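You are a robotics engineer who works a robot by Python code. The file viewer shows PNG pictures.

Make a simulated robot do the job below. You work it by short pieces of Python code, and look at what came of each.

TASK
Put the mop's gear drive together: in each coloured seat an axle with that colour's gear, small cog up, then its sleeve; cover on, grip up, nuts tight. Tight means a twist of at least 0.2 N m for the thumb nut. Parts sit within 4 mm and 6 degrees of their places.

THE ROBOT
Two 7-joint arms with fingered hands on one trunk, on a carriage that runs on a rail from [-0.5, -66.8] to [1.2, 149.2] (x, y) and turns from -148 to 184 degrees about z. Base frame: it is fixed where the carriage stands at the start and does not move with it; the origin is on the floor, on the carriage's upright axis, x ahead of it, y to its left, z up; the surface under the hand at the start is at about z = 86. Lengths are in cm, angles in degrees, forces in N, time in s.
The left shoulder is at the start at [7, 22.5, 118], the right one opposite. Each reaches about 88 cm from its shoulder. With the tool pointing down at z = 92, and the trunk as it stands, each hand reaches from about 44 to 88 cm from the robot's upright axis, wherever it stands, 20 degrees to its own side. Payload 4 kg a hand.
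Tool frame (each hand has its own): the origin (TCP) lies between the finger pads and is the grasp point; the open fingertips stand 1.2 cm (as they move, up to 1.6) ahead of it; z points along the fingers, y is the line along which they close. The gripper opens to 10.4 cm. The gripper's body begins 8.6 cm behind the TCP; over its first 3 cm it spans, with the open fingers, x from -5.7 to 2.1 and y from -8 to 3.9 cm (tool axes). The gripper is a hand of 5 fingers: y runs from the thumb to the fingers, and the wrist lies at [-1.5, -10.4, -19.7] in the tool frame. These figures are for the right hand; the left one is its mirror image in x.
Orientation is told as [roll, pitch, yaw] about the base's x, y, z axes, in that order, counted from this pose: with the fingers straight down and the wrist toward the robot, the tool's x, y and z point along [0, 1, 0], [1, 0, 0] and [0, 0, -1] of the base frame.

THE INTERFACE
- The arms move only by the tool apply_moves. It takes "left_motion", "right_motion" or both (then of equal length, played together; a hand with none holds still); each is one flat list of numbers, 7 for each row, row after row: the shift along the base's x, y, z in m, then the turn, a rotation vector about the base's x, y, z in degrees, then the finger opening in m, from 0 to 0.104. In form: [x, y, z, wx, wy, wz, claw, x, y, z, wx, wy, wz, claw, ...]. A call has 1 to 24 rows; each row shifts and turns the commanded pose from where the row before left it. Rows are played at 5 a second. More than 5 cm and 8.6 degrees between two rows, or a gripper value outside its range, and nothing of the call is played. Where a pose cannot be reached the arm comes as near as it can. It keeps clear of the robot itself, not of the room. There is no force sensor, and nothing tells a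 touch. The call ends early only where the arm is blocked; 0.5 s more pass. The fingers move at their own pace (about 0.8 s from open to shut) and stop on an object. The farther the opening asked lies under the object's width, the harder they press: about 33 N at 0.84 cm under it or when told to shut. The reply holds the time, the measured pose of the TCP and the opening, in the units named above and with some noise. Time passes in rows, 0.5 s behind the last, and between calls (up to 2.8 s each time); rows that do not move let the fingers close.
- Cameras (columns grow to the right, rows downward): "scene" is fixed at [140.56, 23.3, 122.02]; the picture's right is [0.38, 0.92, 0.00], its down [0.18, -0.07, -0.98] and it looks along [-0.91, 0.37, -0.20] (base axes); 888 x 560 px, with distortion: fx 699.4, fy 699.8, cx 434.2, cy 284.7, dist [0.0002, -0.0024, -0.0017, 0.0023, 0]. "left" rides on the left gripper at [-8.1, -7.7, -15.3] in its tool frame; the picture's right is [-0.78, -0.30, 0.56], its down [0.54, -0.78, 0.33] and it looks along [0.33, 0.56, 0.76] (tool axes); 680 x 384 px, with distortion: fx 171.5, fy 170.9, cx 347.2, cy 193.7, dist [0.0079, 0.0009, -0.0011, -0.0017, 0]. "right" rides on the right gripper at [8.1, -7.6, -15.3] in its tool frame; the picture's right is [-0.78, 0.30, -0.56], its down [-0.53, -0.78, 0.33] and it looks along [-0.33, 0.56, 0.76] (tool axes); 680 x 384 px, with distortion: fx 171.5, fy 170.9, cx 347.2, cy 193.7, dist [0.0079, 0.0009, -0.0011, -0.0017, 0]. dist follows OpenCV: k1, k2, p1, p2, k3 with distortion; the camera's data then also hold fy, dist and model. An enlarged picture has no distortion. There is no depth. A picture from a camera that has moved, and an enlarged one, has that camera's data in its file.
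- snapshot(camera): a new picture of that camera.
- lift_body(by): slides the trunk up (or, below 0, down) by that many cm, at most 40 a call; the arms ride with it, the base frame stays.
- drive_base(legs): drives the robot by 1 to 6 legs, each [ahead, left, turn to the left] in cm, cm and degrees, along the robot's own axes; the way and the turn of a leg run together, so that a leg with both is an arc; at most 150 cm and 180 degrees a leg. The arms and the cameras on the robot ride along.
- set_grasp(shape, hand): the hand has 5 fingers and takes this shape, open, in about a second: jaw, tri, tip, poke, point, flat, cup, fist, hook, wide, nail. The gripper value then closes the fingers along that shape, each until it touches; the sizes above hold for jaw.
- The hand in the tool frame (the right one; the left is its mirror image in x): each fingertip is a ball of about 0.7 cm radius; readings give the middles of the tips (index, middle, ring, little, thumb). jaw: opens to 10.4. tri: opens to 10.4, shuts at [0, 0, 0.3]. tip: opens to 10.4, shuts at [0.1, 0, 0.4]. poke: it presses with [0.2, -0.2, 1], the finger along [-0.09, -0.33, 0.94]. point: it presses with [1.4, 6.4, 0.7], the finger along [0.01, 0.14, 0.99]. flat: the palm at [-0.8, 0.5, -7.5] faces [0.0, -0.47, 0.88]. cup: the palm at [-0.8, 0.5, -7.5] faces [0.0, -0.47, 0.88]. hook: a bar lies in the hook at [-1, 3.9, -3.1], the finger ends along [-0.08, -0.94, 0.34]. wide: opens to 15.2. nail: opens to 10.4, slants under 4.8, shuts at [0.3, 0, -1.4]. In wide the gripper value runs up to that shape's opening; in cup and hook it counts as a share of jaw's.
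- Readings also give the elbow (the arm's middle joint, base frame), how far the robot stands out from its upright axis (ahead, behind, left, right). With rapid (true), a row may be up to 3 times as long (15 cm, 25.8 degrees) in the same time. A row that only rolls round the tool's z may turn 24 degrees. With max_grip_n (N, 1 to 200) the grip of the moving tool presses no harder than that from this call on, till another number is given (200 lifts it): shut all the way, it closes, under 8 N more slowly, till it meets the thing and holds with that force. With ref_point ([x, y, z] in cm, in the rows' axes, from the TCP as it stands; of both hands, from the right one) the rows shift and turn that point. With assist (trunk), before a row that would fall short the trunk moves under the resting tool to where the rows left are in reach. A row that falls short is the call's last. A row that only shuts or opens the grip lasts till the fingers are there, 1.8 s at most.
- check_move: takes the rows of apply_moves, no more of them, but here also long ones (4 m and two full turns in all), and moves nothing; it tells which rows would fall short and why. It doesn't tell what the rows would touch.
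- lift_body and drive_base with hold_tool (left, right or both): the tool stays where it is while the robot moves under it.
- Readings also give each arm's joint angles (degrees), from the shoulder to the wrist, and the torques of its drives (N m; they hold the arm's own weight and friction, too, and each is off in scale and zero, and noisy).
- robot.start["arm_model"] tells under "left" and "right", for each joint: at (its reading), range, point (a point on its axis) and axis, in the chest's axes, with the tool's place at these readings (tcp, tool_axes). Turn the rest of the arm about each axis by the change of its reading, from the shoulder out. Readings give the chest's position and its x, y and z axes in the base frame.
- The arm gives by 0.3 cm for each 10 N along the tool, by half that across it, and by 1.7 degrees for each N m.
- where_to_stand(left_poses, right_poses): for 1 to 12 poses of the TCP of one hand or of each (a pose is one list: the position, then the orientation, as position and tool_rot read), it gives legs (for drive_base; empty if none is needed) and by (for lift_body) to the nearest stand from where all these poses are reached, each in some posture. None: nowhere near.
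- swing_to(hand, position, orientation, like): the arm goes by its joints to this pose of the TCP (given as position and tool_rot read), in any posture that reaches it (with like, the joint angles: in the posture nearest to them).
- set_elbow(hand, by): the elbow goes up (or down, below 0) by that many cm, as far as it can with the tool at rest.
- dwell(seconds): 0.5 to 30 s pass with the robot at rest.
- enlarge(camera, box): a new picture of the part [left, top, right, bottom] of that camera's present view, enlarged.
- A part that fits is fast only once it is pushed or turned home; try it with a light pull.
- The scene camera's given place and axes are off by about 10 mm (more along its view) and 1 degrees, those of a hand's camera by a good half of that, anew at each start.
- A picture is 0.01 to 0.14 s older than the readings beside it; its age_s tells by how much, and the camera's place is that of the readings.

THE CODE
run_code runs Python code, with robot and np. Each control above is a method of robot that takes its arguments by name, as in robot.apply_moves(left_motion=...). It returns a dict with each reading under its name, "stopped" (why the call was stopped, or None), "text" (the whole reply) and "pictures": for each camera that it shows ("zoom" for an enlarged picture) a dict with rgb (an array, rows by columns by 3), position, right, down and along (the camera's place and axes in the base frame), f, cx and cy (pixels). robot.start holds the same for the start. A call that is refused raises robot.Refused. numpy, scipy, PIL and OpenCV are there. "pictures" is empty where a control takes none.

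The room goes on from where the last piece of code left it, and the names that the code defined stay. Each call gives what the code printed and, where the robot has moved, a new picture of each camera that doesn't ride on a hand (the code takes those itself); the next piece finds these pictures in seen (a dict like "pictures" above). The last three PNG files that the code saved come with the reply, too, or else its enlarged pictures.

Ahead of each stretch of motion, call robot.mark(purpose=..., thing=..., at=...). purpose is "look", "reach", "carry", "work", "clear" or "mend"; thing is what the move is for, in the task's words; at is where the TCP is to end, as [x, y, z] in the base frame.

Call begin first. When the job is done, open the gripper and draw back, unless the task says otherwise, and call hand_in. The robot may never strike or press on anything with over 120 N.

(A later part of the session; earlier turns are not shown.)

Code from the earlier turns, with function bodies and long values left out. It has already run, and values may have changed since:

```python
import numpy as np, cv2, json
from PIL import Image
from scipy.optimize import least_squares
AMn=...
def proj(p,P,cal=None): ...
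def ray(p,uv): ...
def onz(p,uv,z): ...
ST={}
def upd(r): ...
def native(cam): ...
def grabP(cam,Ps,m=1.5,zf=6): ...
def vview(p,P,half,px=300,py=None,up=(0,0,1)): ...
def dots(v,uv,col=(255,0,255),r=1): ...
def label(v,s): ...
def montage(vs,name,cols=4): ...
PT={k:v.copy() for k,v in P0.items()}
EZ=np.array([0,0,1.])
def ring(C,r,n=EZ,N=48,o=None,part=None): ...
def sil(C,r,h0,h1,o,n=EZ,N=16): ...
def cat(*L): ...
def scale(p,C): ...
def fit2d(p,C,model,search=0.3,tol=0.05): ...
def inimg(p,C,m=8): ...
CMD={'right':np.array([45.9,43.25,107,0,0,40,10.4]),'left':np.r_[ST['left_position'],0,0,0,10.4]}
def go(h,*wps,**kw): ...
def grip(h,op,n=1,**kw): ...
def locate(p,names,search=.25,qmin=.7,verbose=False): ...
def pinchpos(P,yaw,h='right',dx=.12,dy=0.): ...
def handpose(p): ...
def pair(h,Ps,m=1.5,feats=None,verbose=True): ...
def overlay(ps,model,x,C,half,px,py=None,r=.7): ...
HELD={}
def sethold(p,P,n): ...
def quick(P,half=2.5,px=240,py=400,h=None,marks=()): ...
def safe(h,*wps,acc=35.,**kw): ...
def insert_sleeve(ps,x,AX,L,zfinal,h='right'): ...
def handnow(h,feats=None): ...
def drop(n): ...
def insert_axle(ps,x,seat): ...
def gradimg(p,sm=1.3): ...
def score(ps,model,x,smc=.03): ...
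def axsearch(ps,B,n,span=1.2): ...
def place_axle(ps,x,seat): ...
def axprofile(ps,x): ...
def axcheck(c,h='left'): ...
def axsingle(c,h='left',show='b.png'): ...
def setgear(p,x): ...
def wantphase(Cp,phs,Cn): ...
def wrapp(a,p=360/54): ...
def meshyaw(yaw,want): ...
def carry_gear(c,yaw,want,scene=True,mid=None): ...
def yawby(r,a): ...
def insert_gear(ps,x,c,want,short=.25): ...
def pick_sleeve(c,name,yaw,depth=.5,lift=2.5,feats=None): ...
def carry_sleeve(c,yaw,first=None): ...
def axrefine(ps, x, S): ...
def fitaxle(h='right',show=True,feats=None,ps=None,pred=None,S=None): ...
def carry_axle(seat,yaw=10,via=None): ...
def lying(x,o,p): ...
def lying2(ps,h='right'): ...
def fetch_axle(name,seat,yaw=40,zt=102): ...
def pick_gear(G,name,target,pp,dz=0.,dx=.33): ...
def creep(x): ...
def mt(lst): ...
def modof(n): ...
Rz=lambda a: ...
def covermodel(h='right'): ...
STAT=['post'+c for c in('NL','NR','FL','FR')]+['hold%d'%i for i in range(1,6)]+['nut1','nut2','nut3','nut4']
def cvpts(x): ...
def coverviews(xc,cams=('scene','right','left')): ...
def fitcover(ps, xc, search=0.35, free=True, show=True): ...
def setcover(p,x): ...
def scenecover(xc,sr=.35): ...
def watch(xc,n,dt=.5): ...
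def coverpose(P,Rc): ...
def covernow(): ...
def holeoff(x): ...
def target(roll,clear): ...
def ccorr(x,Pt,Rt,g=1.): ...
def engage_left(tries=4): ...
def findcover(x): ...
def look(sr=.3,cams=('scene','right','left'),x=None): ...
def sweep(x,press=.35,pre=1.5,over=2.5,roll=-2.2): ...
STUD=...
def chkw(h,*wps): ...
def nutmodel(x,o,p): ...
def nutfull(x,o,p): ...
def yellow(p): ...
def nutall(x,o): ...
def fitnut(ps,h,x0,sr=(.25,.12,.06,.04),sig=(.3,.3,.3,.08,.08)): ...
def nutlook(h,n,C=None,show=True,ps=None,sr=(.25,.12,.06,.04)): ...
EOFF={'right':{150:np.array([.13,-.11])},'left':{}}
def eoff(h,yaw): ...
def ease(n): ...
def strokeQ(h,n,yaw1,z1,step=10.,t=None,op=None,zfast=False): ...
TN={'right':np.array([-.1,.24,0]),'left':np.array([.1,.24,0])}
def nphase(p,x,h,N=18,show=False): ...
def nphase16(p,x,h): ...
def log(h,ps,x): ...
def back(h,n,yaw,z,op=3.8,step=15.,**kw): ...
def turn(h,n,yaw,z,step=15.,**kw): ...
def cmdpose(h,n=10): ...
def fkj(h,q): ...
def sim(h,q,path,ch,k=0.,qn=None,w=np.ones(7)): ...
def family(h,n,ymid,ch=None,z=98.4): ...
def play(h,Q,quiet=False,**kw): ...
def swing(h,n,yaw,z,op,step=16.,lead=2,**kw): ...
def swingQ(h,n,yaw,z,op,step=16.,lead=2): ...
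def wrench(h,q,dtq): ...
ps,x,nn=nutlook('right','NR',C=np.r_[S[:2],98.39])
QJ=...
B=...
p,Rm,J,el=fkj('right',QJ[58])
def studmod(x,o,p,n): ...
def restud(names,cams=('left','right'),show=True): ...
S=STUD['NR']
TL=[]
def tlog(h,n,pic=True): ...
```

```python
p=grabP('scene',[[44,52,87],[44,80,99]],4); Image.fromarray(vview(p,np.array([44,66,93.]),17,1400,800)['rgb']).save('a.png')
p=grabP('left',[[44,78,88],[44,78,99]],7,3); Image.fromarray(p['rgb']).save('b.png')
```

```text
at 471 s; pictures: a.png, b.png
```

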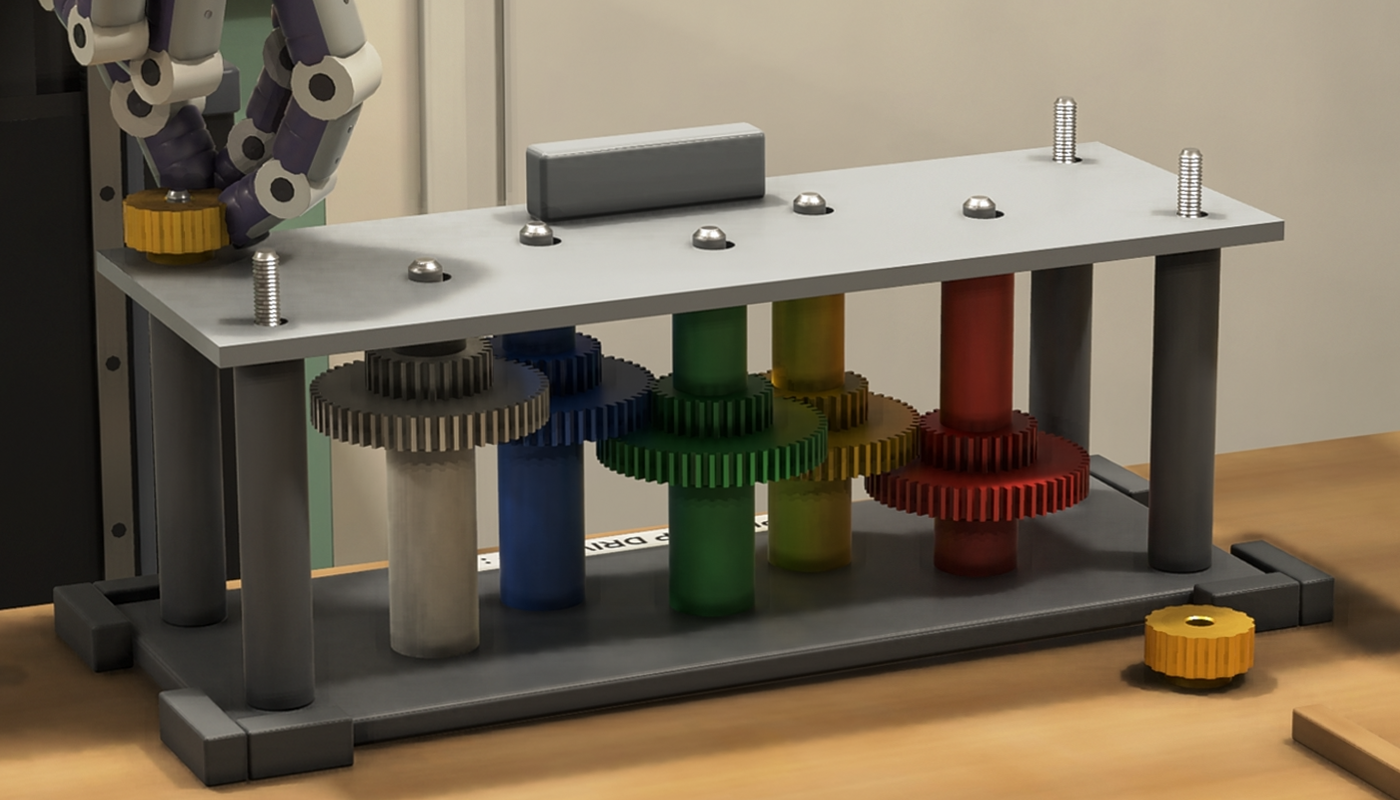

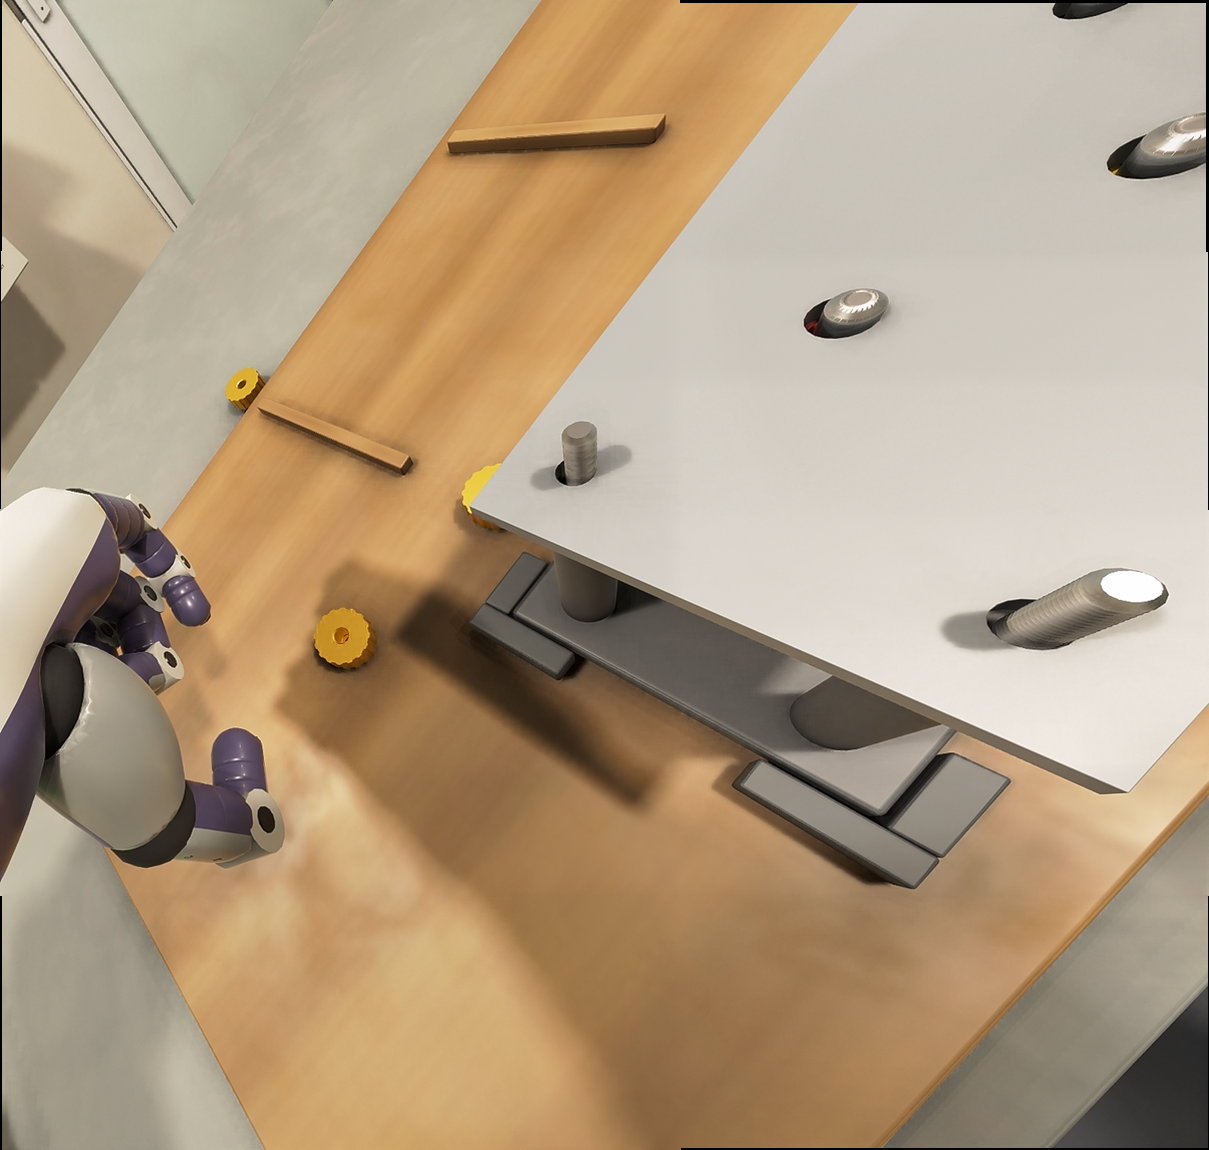

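```python
robot.mark(purpose='mend',thing='thumb nut',at=CMD['right'][:3].round(1).tolist())
Q=[CMD['right'].copy()]
for op in (.6,1.0,1.4,1.8,2.3,2.9,3.8):
    q_=Q[-1].copy(); q_[6]=op; q_[5]+=.3; Q.append(q_)
play('right',np.array(Q),max_grip_n=15)
d=tlog('right','NR')
p=grabP('scene',[[44,52,87],[44,80,99]],4); Image.fromarray(vview(p,np.array([44,66,93.]),17,1400,800)['rgb']).save('b.png')
restud(['FR','NL','FL'])
```

```text
right t 472.8 7 rows p [40.37, 54.23, 98.41] err [-0.04  0.05  0.07] rot [-0.1, 0.0, 34.1] open 3.83 q [64, 49, -100, 130, 23, -59, 64] cz 136.1
yaw 34 err 0.0 op 3.83 tq [11.41, 2.47, 5.12, 3.27, -0.4, 0.15, 0.0] tips [[0.84, 2.56], [-0.93, 2.7], [-0.01, -2.73]] ph -0.5 nut [ 0.07 -0.11 -0.22] tool [-0.44  0.22] hc [-0.01  0.09  0.08]
locate: few features 2
locate 6 d [ 0.05  0.   -0.05] [-0.08  0.04 -0.09] res 0.008
FR  scene side 0.173 (dir [-0.32 -0.95]) q 0.85; right [ 0.033 -0.093] q 0.83;
NL  scene side 0.154 (dir [-0.48 -0.88]) q 0.52; left [ 0.023 -0.18 ] q 0.94; right [-0.035 -0.134] q 0.96;
FL  scene side 0.219 (dir [-0.51 -0.86]) q 0.95; left [ 0.018 -0.141] q 0.95; right [-0.028 -0.109] q 0.98;
at 473 s; pictures: scene, b.png, a.png
```

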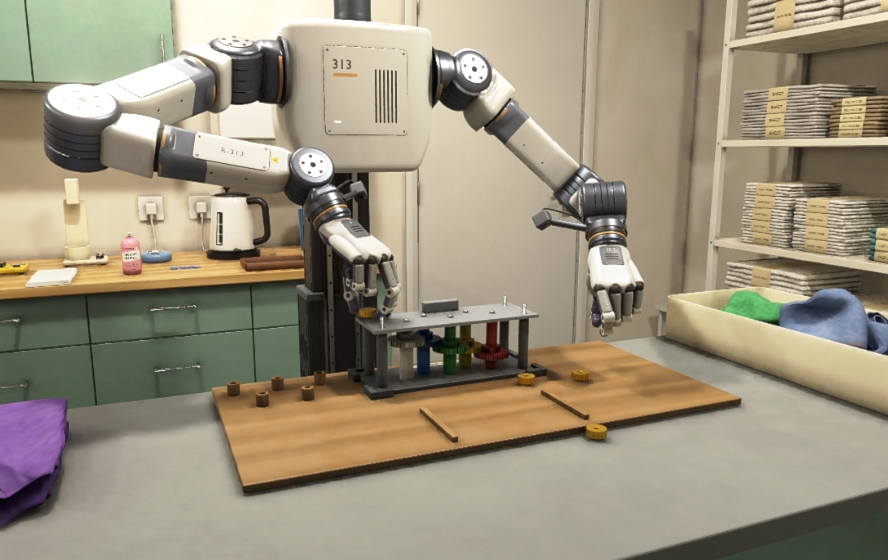

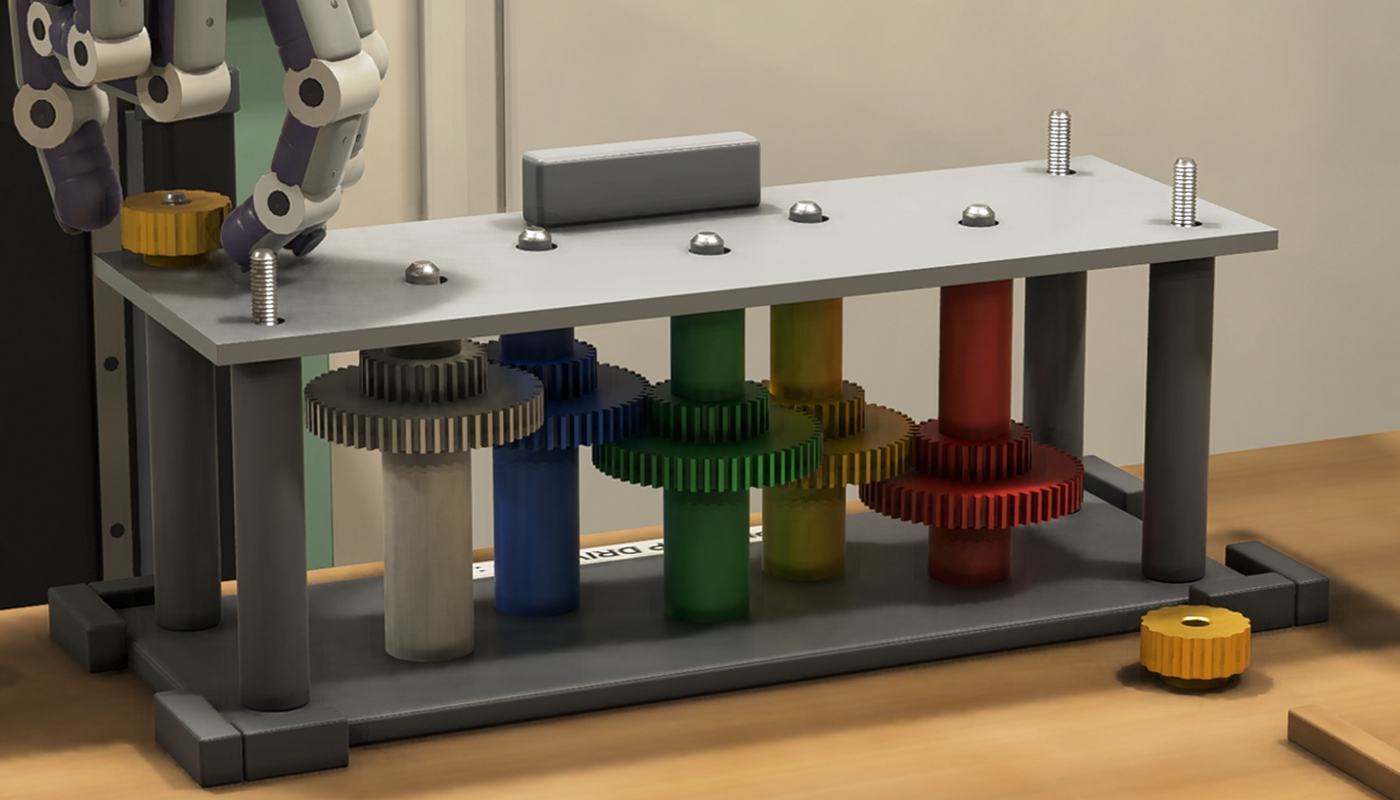

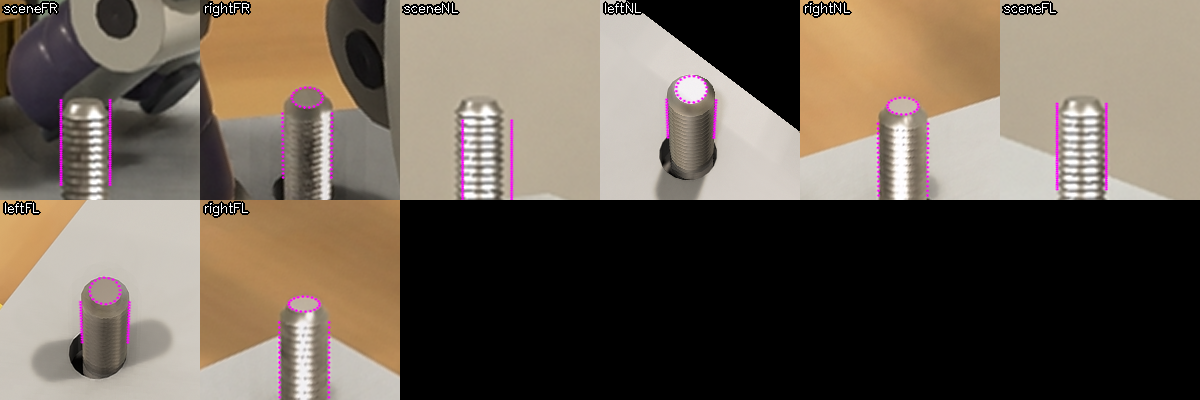

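```python
def reboard(names=('hold1','hold2','hold3','hold4','hold5','nut2','nut3')):
    names=[n for n in names if n in STAT]; ob=[]
    for n in names:
        p=grabP('scene',[PT[n]],2); uv,q,_=fit2d(p,PT[n],modof(n),.3); P=onz(p,uv,PT[n][2]); print(n,(P-PT[n]).round(3),'%.2f'%q)
        if q>.7: ob.append((n,p,uv))
    c=np.array([45,60.])
    def mv(z,P): return np.r_[c+z[:2]+np.array([[np.cos(z[2]),-np.sin(z[2])],[np.sin(z[2]),np.cos(z[2])]])@(P[:2]-c),P[2]]
    s=least_squares(lambda z:np.concatenate([(proj(p,mv(z,PT[n])[None])[0]-uv)/scale(p,PT[n]) for n,p,uv in ob]),np.zeros(3),loss='cauchy',f_scale=.02,x_scale=[1,1,.03])
    print('board',s.x[:2].round(3),np.degrees(s.x[2]).round(2),'res',np.abs(s.fun).max().round(3))
    for n in names: PT[n]=mv(s.x,PT[n])
reboard()
p=grabP('scene',[PT['nut4']],2); uv,q,_=fit2d(p,PT['nut4'],modof('nut4'),.3); print('nut4',(onz(p,uv,PT['nut4'][2])-PT['nut4']).round(3))
for n in STUD: STUD[n][:2]+=[0,-.2]
restud(['FR','NL','FL'])
```

```text
hold1 [ 0.047 -0.126  0.   ] 1.00
hold2 [ 0.043 -0.118  0.   ] 0.97
hold3 [ 0.035 -0.126  0.   ] 0.98
hold4 [ 0.041 -0.121  0.   ] 0.97
hold5 [ 0.032 -0.132  0.   ] 0.93
nut2 [-0.011 -0.085  0.   ] 0.70
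nut3 [-0.064 -0.067  0.   ] 0.89
board [ 0.009 -0.119] 0.09 res 0.015
nut4 [-0.023  0.025  0.   ]
locate: few features 2
locate 6 d [ 0.02 -0.11 -0.01] [-0.1   0.02  0.04] res 0.006
FR  scene side -0.019 (dir [-0.32 -0.95]) q 0.80; right [0.064 0.025] q 0.85;
NL  scene side 0.073 (dir [-0.48 -0.88]) q 1.00; left [0.03  0.018] q 0.98; right [-0.077  0.022] q 0.98;
FL  scene side 0.047 (dir [-0.51 -0.86]) q 1.00; left [0.014 0.056] q 0.94; right [-0.066  0.056] q 0.98;
at 473 s; pictures: a.png
```

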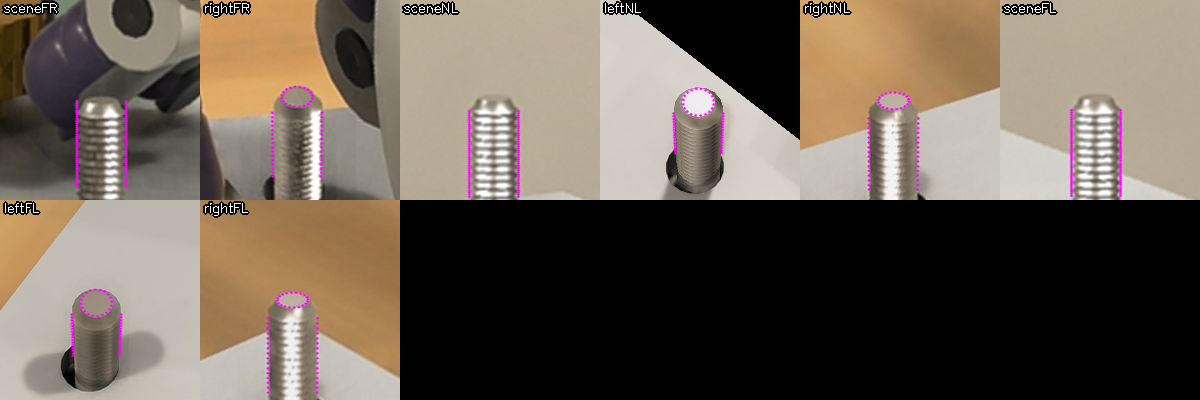

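```python
STUD['FR'][:2]=[47.21,53.90]; STUD['NR'][:2]=[40.82,53.93]; STUD['NL'][:2]=[40.90,77.50]; STUD['FL'][:2]=[47.30,77.50]
for n,P in STUD.items(): PT['stud'+n]=P.copy()
def simw(h,wps,q=None,c=None,ch=None,pr=True):
    q=np.array(ST[h+'_joint angles']) if q is None else q; ch=np.array(ST['chest position']) if ch is None else ch; c=CMD[h] if c is None else c; a=np.r_[c[:3],c[5]]; RG=AMn[h]['rg']
    for P,y in wps:
        b=np.r_[a[:3] if P is None else P,y]; n=int(max(np.linalg.norm(b[:3]-a[:3])/1.,abs(b[3]-a[3])/3))+2
        o=sim(h,q,[(v[:3],v[3]) for v in np.linspace(a,b,n)],ch); q=o[-1]; a=b; mg=np.minimum(o-RG[:,0],RG[:,1]-o)
        if pr: print(np.round(b,1),q.round().astype(int).tolist(),'margin %.0f (j%d) min|q6| %.0f elbow'%(mg.min(),mg.min(0).argmin()+1,np.abs(o[:,5]).min()),(fkj(h,q)[3]+ch).round())
    return q
N=PT['nut2']; F=STUD['FR']
simw('right',[([41,54.2,101.5],40),([52.5,66,101.5],80),([N[0],N[1],96],90),([N[0],N[1],88.5],90),([N[0],N[1],97],90),([52,68,101.5],120),([F[0],F[1],101],245),([F[0],F[1],98.5],245),(None,80),(None,-15),(None,-25)])
montage(quick(N,4,400,400,'right'),'a.png')
```

```text
[ 41.   54.2 101.5  40. ] [70, 51, -100, 131, 33, -55, 56] margin 13 (j4) min|q6| 55 elbow [ 29.  15. 128.]
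[ 52.5  66.  101.5  80. ] [81, 25, -104, 90, 94, -37, -20] margin 13 (j4) min|q6| 34 elbow [ 39.  28. 131.]
[52.4 75.1 96.  90. ] [73, 8, -101, 70, 101, -40, -37] margin 31 (j2) min|q6| 37 elbow [ 40.  38. 126.]
[52.4 75.1 88.5 90. ] [65, 4, -101, 59, 102, -37, -48] margin 27 (j2) min|q6| 37 elbow [ 38.  40. 121.]
[52.4 75.1 97.  90. ] [74, 8, -101, 72, 101, -40, -36] margin 27 (j2) min|q6| 37 elbow [ 40.  38. 127.]
[ 52.   68.  101.5 120. ] [75, 14, -92, 69, 115, -65, -74] margin 31 (j2) min|q6| 40 elbow [ 40.  34. 127.]
[ 47.2  53.9 101.  245. ] [84, 12, -108, 85, 92, -106, -170] margin 2 (j7) min|q6| 65 elbow [ 41.  35. 132.]
[ 47.2  53.9  98.5 245. ] [81, 11, -110, 83, 90, -104, -170] margin 2 (j7) min|q6| 104 elbow [ 41.  36. 130.]
[47.2 53.9 98.5 80. ] [74, 46, -101, 105, 90, -37, -28] margin 2 (j7) min|q6| 37 elbow [ 31.  17. 129.]
[ 47.2  53.9  98.5 -15. ] [53, 33, -84, 118, 19, -96, 95] margin 19 (j6) min|q6| 35 elbow [ 31.  24. 118.]
[ 47.2  53.9  98.5 -25. ] [52, 30, -82, 116, 19, -104, 102] margin 11 (j6) min|q6| 96 elbow [ 32.  25. 117.]
at 473 s; pictures: a.png
```

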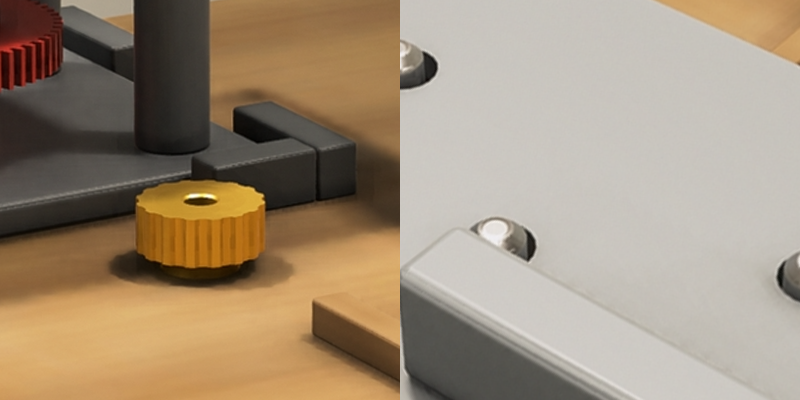

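```python
p=grabP('scene',[N],6); v=vview(p,N,4,400,400)
def v2s(v,uv): a=v['H']@np.r_[uv,1.]; return a[:2]/a[2]
for uv,z in (((317,200),87.2),((355,195),87.2),((317,148),88.2),((205,172),88.2),((355,143),88.2)): print(uv,onz(p,v2s(v,uv),z).round(2))
p=grabP('scene',[[48,80,97]],4); v2=vview(p,np.array([48.5,79,97.]),3,400,400); dots(v2,proj(p,np.array([[48.9,79.1,96.98],[48.9,77,96.98]])),r=2)
montage([v,v2],'a.png')
```

```text
(317, 200) [49.94 79.42 87.2 ]
(355, 195) [50.06 80.28 87.2 ]
(317, 148) [49.57 79.64 88.2 ]
(205, 172) [49.79 76.79 88.2 ]
(355, 143) [49.68 80.51 88.2 ]
at 473 s; pictures: a.png
```

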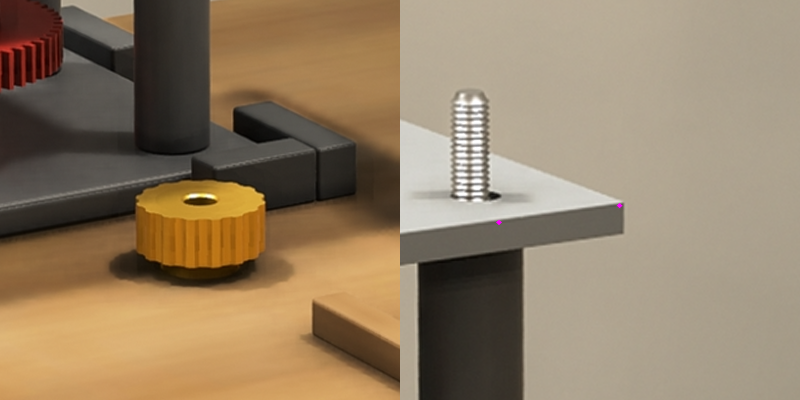

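```python
N=PT['nut2'].copy(); G=pinchpos([N[0],N[1],88.45],90,'right',-.1,.2)-[.08,-.05,0]
robot.mark(purpose='reach',thing='thumb nut',at=G.round(1).tolist())
c=CMD['right'][:3]
safe('right',(c+[0,0,3.2],[0,0,38],None,8,1.2),([51.5,66,102],[0,0,80],None,16,4),([G[0]+.9,G[1],98],[0,0,90],None,14,3),([G[0]+.2,G[1],91.5],None,None,10,1.5),(G,None,None,5))
drop('nut2')
if 'studNR' in STAT: STAT.remove('studNR')
ps=pair('right',[N-[0,0,.7]],3)
x,q,model=fitnut(ps,'right',np.r_[N,0,0]); pp,Rm=handpose(ps[1]); print(x.round(2),q,'hand',pp.round(2),'nut in tool',(Rm.T@(x[:3]-pp)).round(2)); print(ST['right_fingertips'])
montage(overlay(ps,model,x,N-[0,0,.3],3.6,600),'a.png')
```

```text
right t 476.7 17 rows p [52.18, 74.92, 88.48] err [-0.03 -0.04  0.03] rot [0.3, -0.1, 90.2] open 3.81 q [64, 4, -101, 60, 102, -37, -48] cz 136.2
locate: few features 2
[52.88 74.83 88.81 -0.    0.  ] 0.8373551368713379 hand [52.32 74.87 88.53] nut in tool [-0.55 -0.04 -0.28]
[[0.84, 2.56, 0.39], [-0.93, 2.7, 0.42], [-2.52, -0.69, -5.49], [-3.61, -0.82, -6.18], [0.01, -2.75, 0.25]]
at 477 s; pictures: scene, a.png
```

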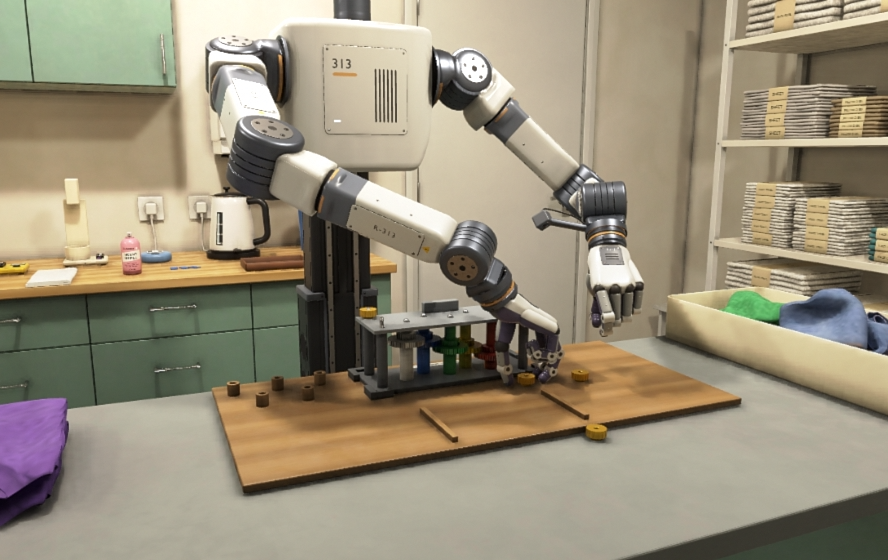

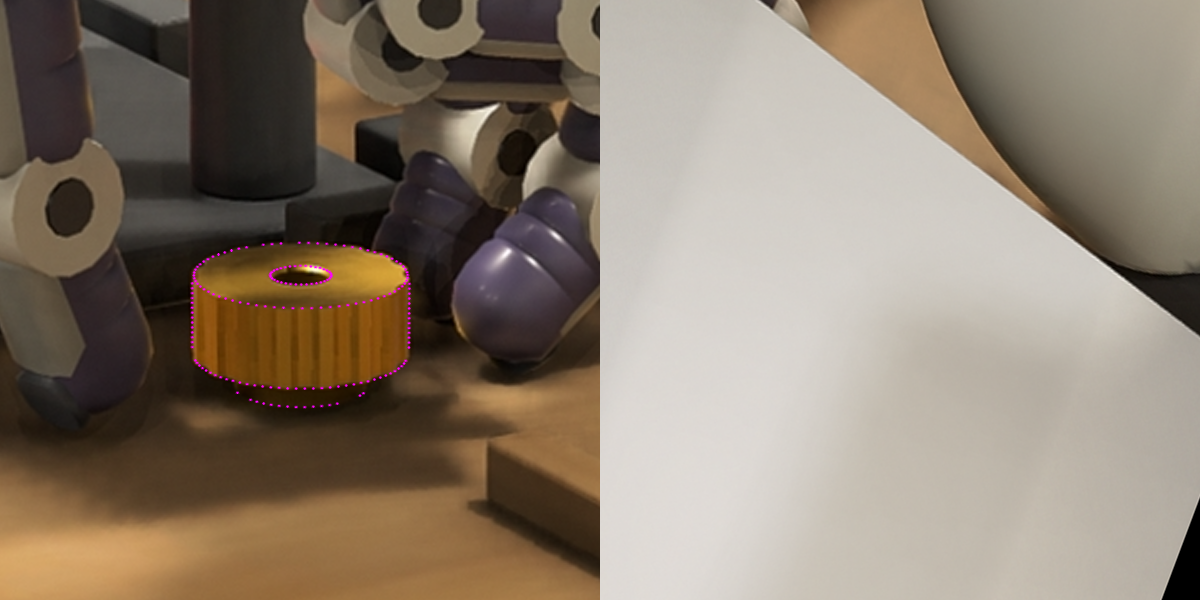

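```python
grip('right',0.,max_grip_n=10); print([ST['right_fingertips'][j] for j in(0,1,4)])
HELD['right']=(np.array([-.12,.26,-.08]),np.array([0,0,-1.]))
F=STUD['FR']; T=pinchpos(F+[0,0,2.0],237,'right',-.12,.26)-np.r_[eoff('right',237),0.1]
robot.mark(purpose='carry',thing='thumb nut',at=(T-[0,0,1.8]).round(1).tolist())
c=CMD['right'][:3]
safe('right',(c+[.1,0,3],None,None,6,1.5),(c+[1.,0,11.5],None,None,14,2),([52.5,68,102.2],[0,0,115],None,15,3),(T+[0.3,.8,1.2],[0,0,232],None,15,1),(T,[0,0,237],None,5))
ps,x,nn=nutlook('right','FR')
```

```text
right t 478.4 1 rows p [52.16, 74.88, 88.49] err [-0.05 -0.08  0.04] rot [0.3, -0.1, 90.2] open 1.81 q [64, 4, -101, 60, 102, -37, -48] cz 136.2
[[0.83, 1.48, 0.4], [-1.0, 1.75, 0.43], [0.0, -1.63, 0.28]]
right t 484.5 26 rows p [47.29, 54.0, 100.55] err [-0.06 -0.01  0.05] rot [0.1, -0.1, -122.9] open 1.81 q [82, 12, -107, 82, 94, -107, -165] cz 136.1
locate 4 d [0.05 0.05 0.03] [ 0.02 -0.04  0.  ] res 0.01
t 484.5 nut [ 47.096  54.071 100.691] off [-0.114  0.171  2.091] tilt [ 0.3 -1.3] q 0.80 in tool [-0.21  0.14 -0.17] hand-cmd [-0.01  0.07  0.02] [[0.83, 1.48, 0.4], [-1.0, 1.75, 0.43], [0.0, -1.63, 0.28]]
at 485 s; pictures: scene, a.png
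```

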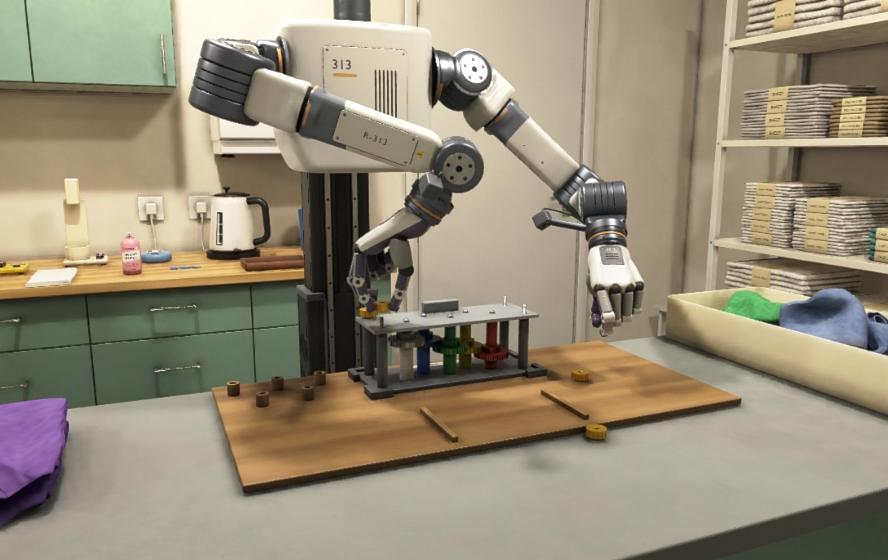

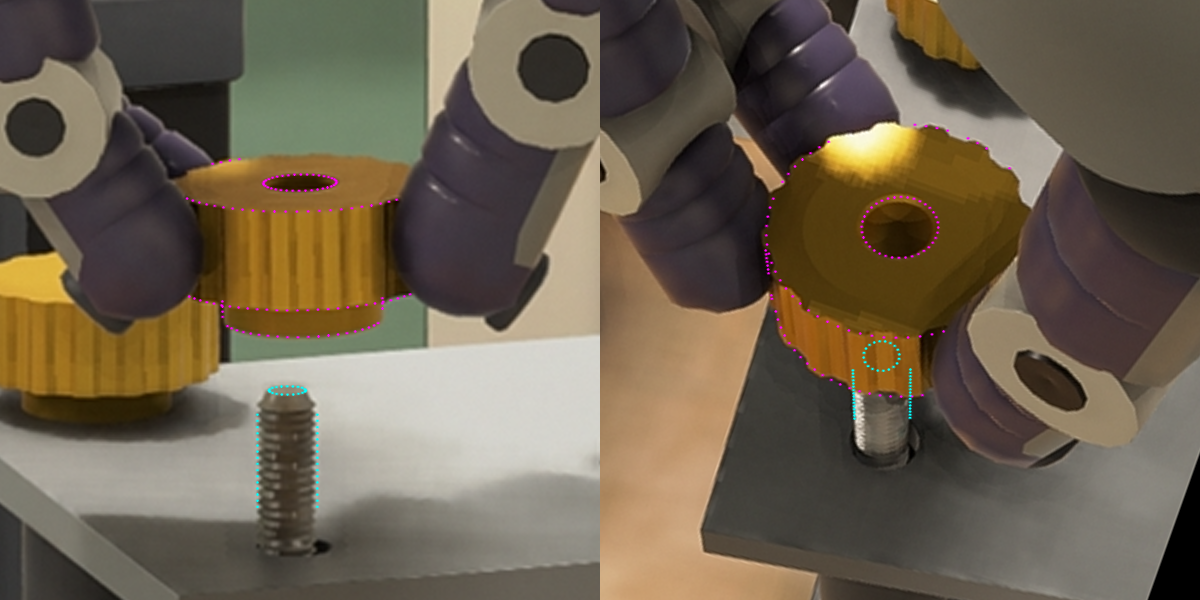

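```python
def seat(h,n,ps,x,nn):
    S=STUD[n]; sethold(ps[1],x[:3],nn); B=x[:3]-1.4*nn
    T=CMD[h][:3]+np.r_[S[:2]-B[:2],S[2]+.12-B[2]]
    go(h,(T+[0,0,.3],None,None,3,.2),(T,None,None,2),quiet=True)
    ps,x,nn=nutlook(h,n); B=x[:3]-1.4*nn; print('bottom off',(B-S).round(3))
    if np.linalg.norm(B[:2]-S[:2])>.11: return ps,x,nn,False
    sethold(ps[1],x[:3],nn)
    T=CMD[h][:3]+np.r_[(S[:2]-x[:2])*.7,98.66-x[2]]
    go(h,(T,None,None,2),quiet=True)
    ps,x,nn=nutlook(h,n,C=np.r_[S[:2],98.8]); return ps,x,nn,True
ps,x,nn,ok=seat('right','FR',ps,x,nn); print(ok,CMD['right'])
```

```text
held [-0.21  0.14 -0.17] [ 0.017  0.015 -1.   ]
locate 4 d [ 0.05  0.07 -0.01] [ 0.07 -0.07 -0.05] res 0.008
t 485.4 nut [ 47.265  53.834 100.159] off [ 0.055 -0.066  1.559] tilt [ 0.1 -1.5] q 0.76 in tool [-0.2   0.16 -0.16] hand-cmd [0.04 0.06 0.07] [[0.83, 1.48, 0.4], [-1.0, 1.75, 0.43], [0.0, -1.63, 0.28]]
bottom off [ 0.052 -0.03   0.159]
held [-0.2   0.16 -0.16] [ 0.016  0.02  -1.   ]
locate 5 d [0.04 0.06 0.  ] [ 0.04 -0.02  0.02] res 0.008
t 486.6 nut [47.185 53.9   98.796] off [-0.025 -0.     0.196] tilt [0.1 0.1] q 0.77 in tool [-0.2   0.14 -0.21] hand-cmd [-0.01  0.05  0.16] [[0.83, 1.48, 0.4], [-1.0, 1.75, 0.43], [0.0, -1.63, 0.28]]
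True [ 47.435  53.85   98.429   0.      0.    237.      0.   ]
at 487 s; pictures: scene, a.png
```

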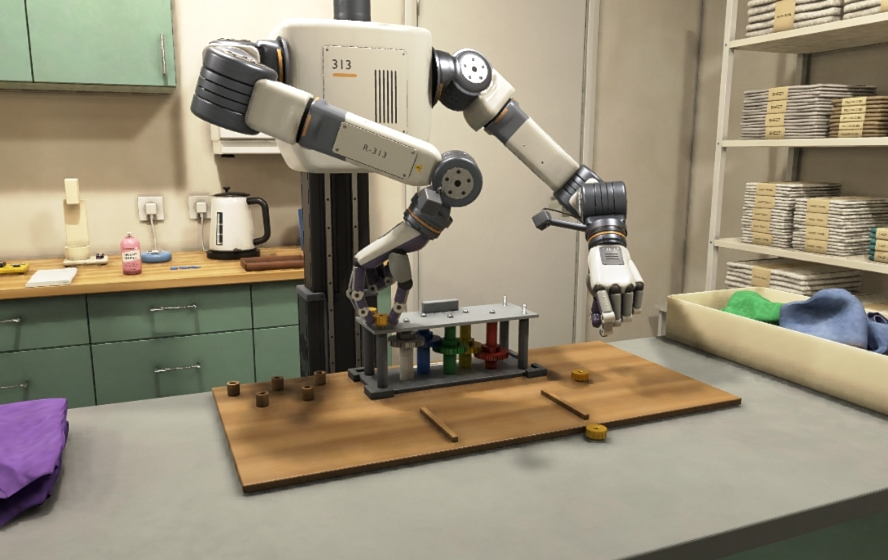

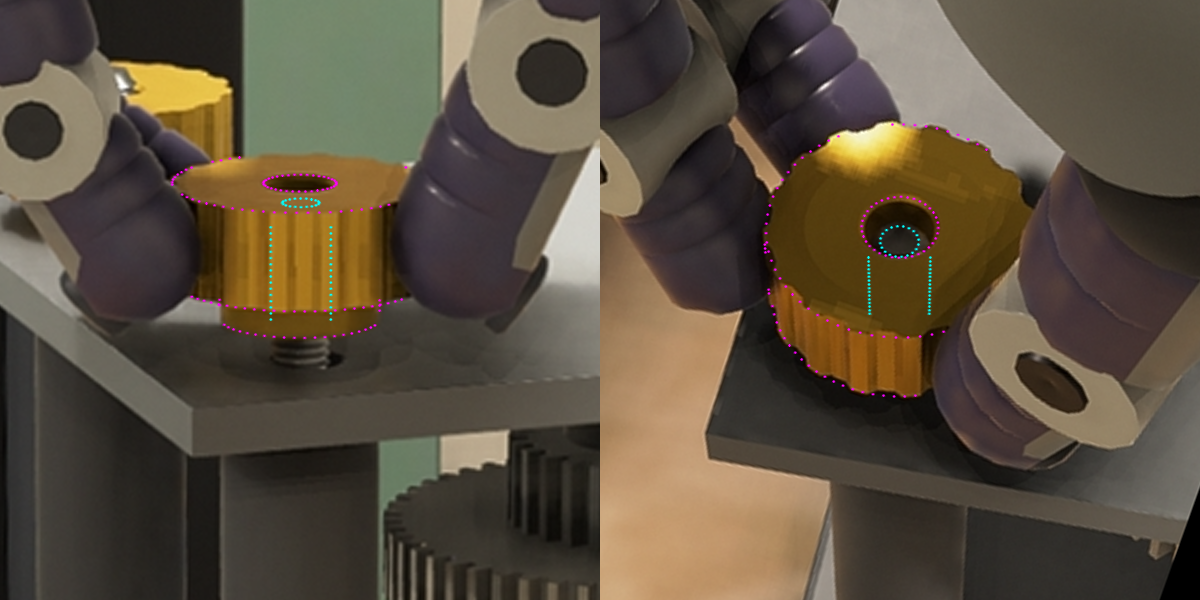

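```python
RD=[]
_upd0=upd
def upd(r):
    _upd0(r); RD.append({k:r[k] for k in r if k.endswith(('joint angles','joint torques','tool_rot','_position','_opening','fingertips')) or k=='time_s'}); return r
STUD['FR'][:2]=[47.19,53.90]; F=STUD['FR']; TN['right']=np.array([-.14,.2,0])
EOFF['right']={-20:np.array([.07,-.06]),60:np.array([.1,-.09]),150:np.array([.08,-.06]),237:np.array([.03,.05])}
robot.mark(purpose='work',thing='thumb nut',at=[47.2,53.9,98.4])
BASE=[]
def cycle(h,n,yend,ystart,z,look=True):
    swing(h,n,yend,z,0,lead=0,max_grip_n=10); BASE.append((h,n,yend,ST[h+'_joint torques'])); print('   ',[ST[h+'_fingertips'][j][:2] for j in(0,1,4)],ST[h+'_joint torques'])
    swing(h,n,ystart,z-.02,3.8,lead=0)
    if look:
        ps,x,nn=nutlook(h,n,C=np.r_[STUD[n][:2],z+.15]); log(h,ps,x); return x
x=cycle('right','FR',-29,237,98.55)
x=cycle('right','FR',-29,237,98.48)
```

```text
right t 490.6 18 rows p [47.05, 54.1, 98.65] err [ 0.04 -0.08  0.1 ] rot [0.4, -0.2, -28.7] open 1.60 q [49, 28, -79, 116, 17, -107, 104] cz 136.1
    [[0.83, 1.48], [-0.89, 1.84], [0.06, -1.59]] [12.39, 0.54, 4.76, 4.27, -0.21, -0.12, 0.07]
right t 495.8 19 rows p [47.29, 53.95, 98.77] err [-0.1   0.01  0.24] rot [-0.1, -0.4, -122.8] open 3.75 q [83, 10, -111, 80, 96, -103, -166] cz 136.2
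locate 4 d [-0.04  0.08 -0.  ] [ 0.06  0.05 -0.06] res 0.005
t 495.8 nut [47.158 53.874 98.73 ] off [-0.032 -0.026  0.13 ] tilt [0.1 0.2] q 0.77 in tool [-0.15  0.23 -0.11] hand-cmd [0.03 0.04 0.09] [[0.87, 2.72, 0.3], [-0.85, 2.68, 0.38], [-0.03, -2.71, 0.32]]
   cmd yaw 237.0 read -122.8 cam -122.81 phase 3.9 (0.034) tq [17.06, 0.09, 4.87, 0.03, 0.48, -0.76, 0.04]
right t 500.9 19 rows p [47.12, 54.12, 98.7] err [ 0.11 -0.06  0.22] rot [0.8, 0.1, -28.6] open 1.84 q [53, 29, -84, 116, 21, -105, 108] cz 136.2
    [[0.92, 1.29], [-0.96, 1.68], [0.02, -1.66]] [11.49, 0.74, 4.32, 3.7, 0.19, -0.4, -0.02]
right t 506.0 19 rows p [47.19, 53.88, 98.73] err [-0.2  -0.06  0.27] rot [0.0, -0.1, -122.7] open 3.74 q [84, 10, -112, 81, 96, -102, -166] cz 136.1
locate 4 d [ 0.08  0.05 -0.06] [ 0.07 -0.11 -0.04] res 0.006
t 506.0 nut [47.09  53.891 98.638] off [-0.1   -0.009  0.038] tilt [-0.   0.2] q 0.78 in tool [-0.11  0.2   0.09] hand-cmd [-0.1   0.06  0.27] [[0.91, 2.6, 0.43], [-0.94, 2.62, 0.33], [0.08, -2.68, 0.33]]
   cmd yaw 237.0 read -122.7 cam -122.65 phase -10.8 (0.028) tq [17.07, 1.12, 4.84, 0.09, 0.5, -0.76, 0.04]
at 506 s; pictures: scene, a.png
```

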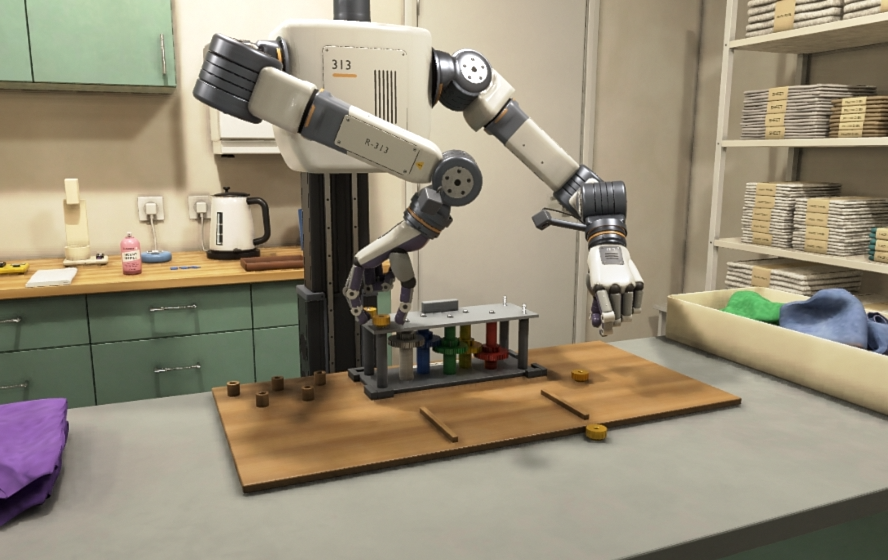

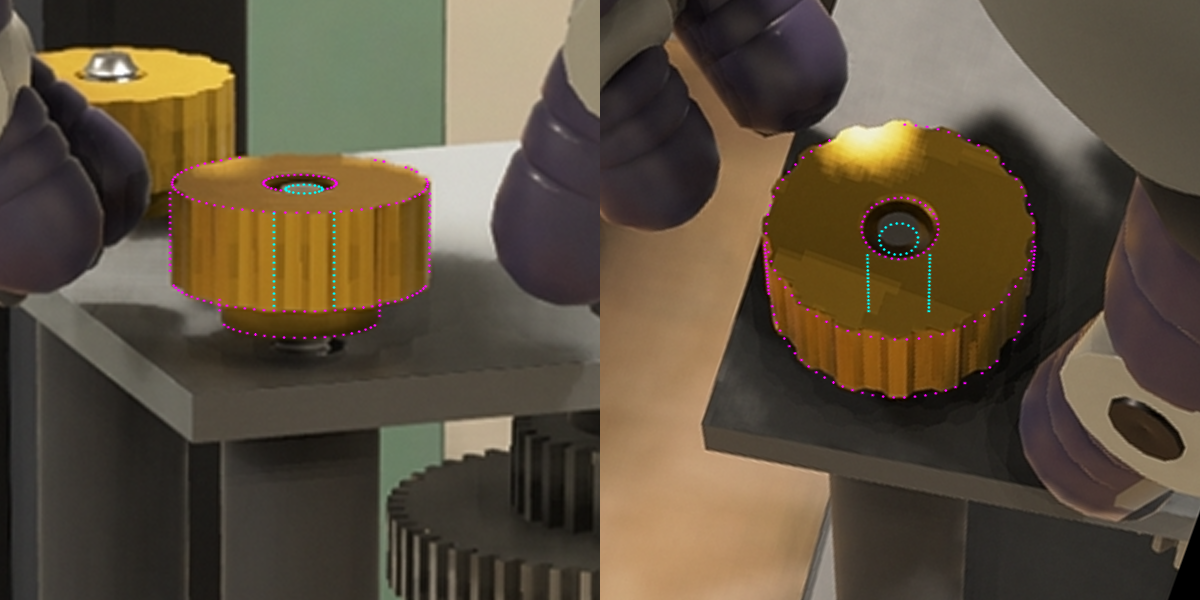

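```python
def follow(n,x,g=.8):
    d=np.clip(x[:2]-STUD[n][:2],-.15,.15)*g; STUD[n][:2]+=d
follow('FR',x)
for ye,z in ((-24,98.4),(-12,98.33),(0,98.27)):
    x=cycle('right','FR',ye,237,z); follow('FR',x)
```

```text
right t 511.1 19 rows p [46.85, 54.06, 98.67] err [-0.06 -0.1   0.27] rot [0.9, 0.0, -23.8] open 1.84 q [55, 30, -86, 117, 21, -102, 105] cz 136.2
    [[0.91, 1.6], [-1.07, 1.73], [0.1, -1.63]] [11.93, 0.91, 4.31, 3.56, 0.02, -0.18, 0.02]
right t 516.0 19 rows p [47.26, 53.82, 98.68] err [-0.05 -0.11  0.3 ] rot [0.3, 0.0, -122.8] open 3.94 q [84, 10, -112, 81, 96, -102, -166] cz 136.1
locate 4 d [ 0.02  0.04 -0.01] [ 0.04 -0.01  0.02] res 0.006
t 516.0 nut [47.138 53.88  98.575] off [ 0.028 -0.013 -0.025] tilt [-0.   0.1] q 0.76 in tool [-0.08  0.19  0.08] hand-cmd [0.   0.06 0.28] [[0.88, 2.6, 0.44], [-0.95, 2.63, 0.44], [-0.03, -2.72, 0.27]]
   cmd yaw 237.0 read -122.8 cam -122.79 phase -4.7 (0.030) tq [17.21, 1.38, 4.83, -0.56, 0.4, -0.87, 0.04]
right t 521.4 18 rows p [46.91, 54.08, 98.63] err [ 0.02 -0.04  0.3 ] rot [0.9, -0.1, -12.0] open 1.86 q [56, 34, -87, 120, 20, -93, 96] cz 136.3
    [[0.85, 1.43], [-0.91, 1.72], [-0.03, -1.71]] [11.53, 1.02, 4.84, 4.41, 0.07, 0.03, 0.0]
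right t 526.2 18 rows p [47.22, 53.83, 98.6] err [-0.11 -0.09  0.29] rot [0.0, -0.4, -122.8] open 3.77 q [84, 10, -112, 80, 97, -102, -166] cz 136.2
locate 4 d [-0.    0.05 -0.01] [ 0.06  0.   -0.01] res 0.005
t 526.2 nut [47.143 53.88  98.511] off [ 0.01  -0.003 -0.089] tilt [ 0.1 -0.2] q 0.77 in tool [-0.12  0.17  0.15] hand-cmd [0.   0.04 0.35] [[0.84, 2.62, 0.42], [-0.87, 2.62, 0.39], [-0.04, -2.71, 0.26]]
   cmd yaw 237.0 read -122.8 cam -122.81 phase 0.2 (0.031) tq [16.72, 0.17, 4.91, 0.31, 0.39, -0.81, 0.04]
right t 531.2 17 rows p [47.01, 53.91, 98.66] err [ 0.15 -0.18  0.39] rot [0.7, 0.1, -0.5] open 1.61 q [56, 38, -88, 121, 21, -83, 87] cz 136.4
    [[0.87, 1.56], [-0.94, 1.59], [0.14, -1.59]] [12.28, 1.8, 4.67, 3.92, -0.09, -0.09, -0.08]
right t 535.9 17 rows p [47.21, 53.78, 98.7] err [-0.13 -0.14  0.45] rot [0.3, 0.1, -122.8] open 3.78 q [85, 10, -114, 81, 98, -100, -166] cz 136.2
locate 4 d [-0.05  0.04  0.01] [ 0.05  0.06 -0.09] res 0.004
t 535.9 nut [47.146 53.878 98.447] off [ 0.005 -0.002 -0.153] tilt [-0.  -0.1] q 0.79 in tool [-0.15  0.18  0.2 ] hand-cmd [0.03 0.03 0.4 ] [[0.87, 2.57, 0.42], [-0.88, 2.64, 0.36], [0.06, -2.79, 0.36]]
   cmd yaw 237.0 read -122.8 cam -122.83 phase 8.9 (0.033) tq [17.48, 0.6, 5.12, -0.42, 0.51, -0.91, 0.05]
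at 536 s; pictures: scene, a.png
```

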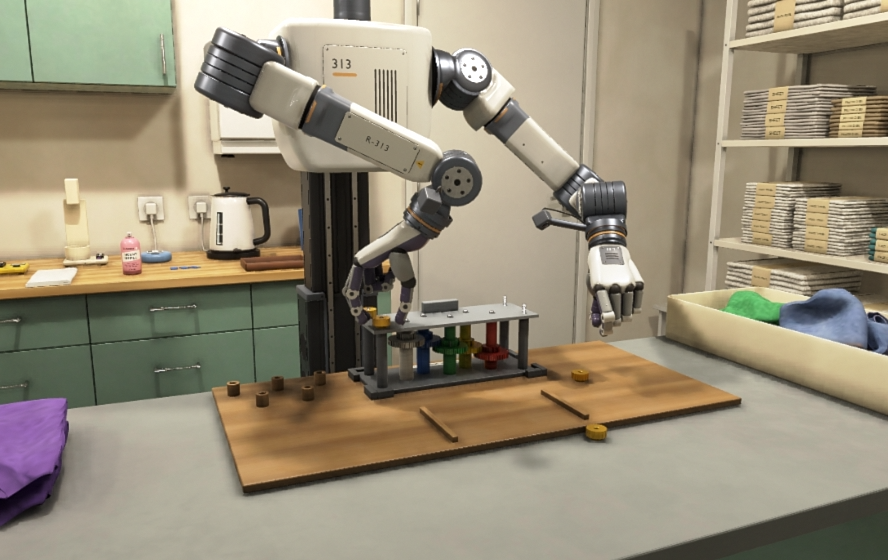

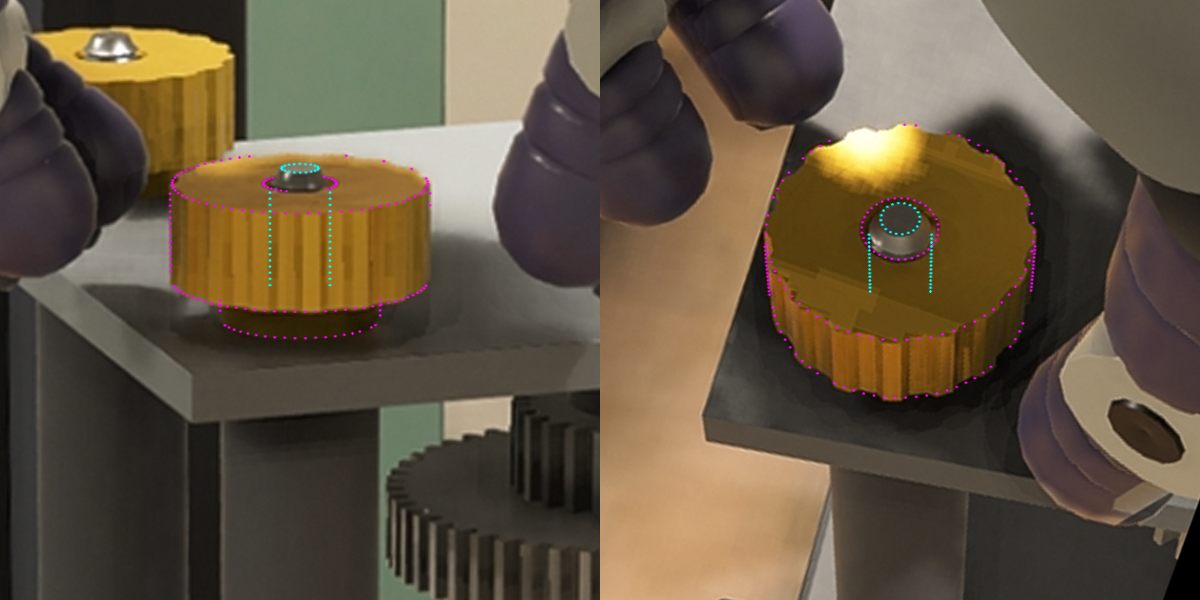

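```python
print(cmdpose('right'),CMD['right'])
r=robot.check_move(right_motion=[0,0,0,0,0,0,.038]); print(r['text'])
montage([vview(ps[0],x[:3],3,200)],'a.png')
```

```text
(array([47.23 , 53.877, 98.698]), array([   0.693,    0.001, -122.879])) [ 47.337  53.922  98.25    0.      0.    237.      3.8  ]
every row is in reach
right fingertips at the last pose, as now bent (base frame): [[46.6, 51.2, 98.3], [45.1, 52.2, 98.3], [45.5, 55.8, 104.2], [44.7, 56.6, 104.9], [48.7, 56.1, 98.4]]
at 536 s; pictures: scene, a.png
```

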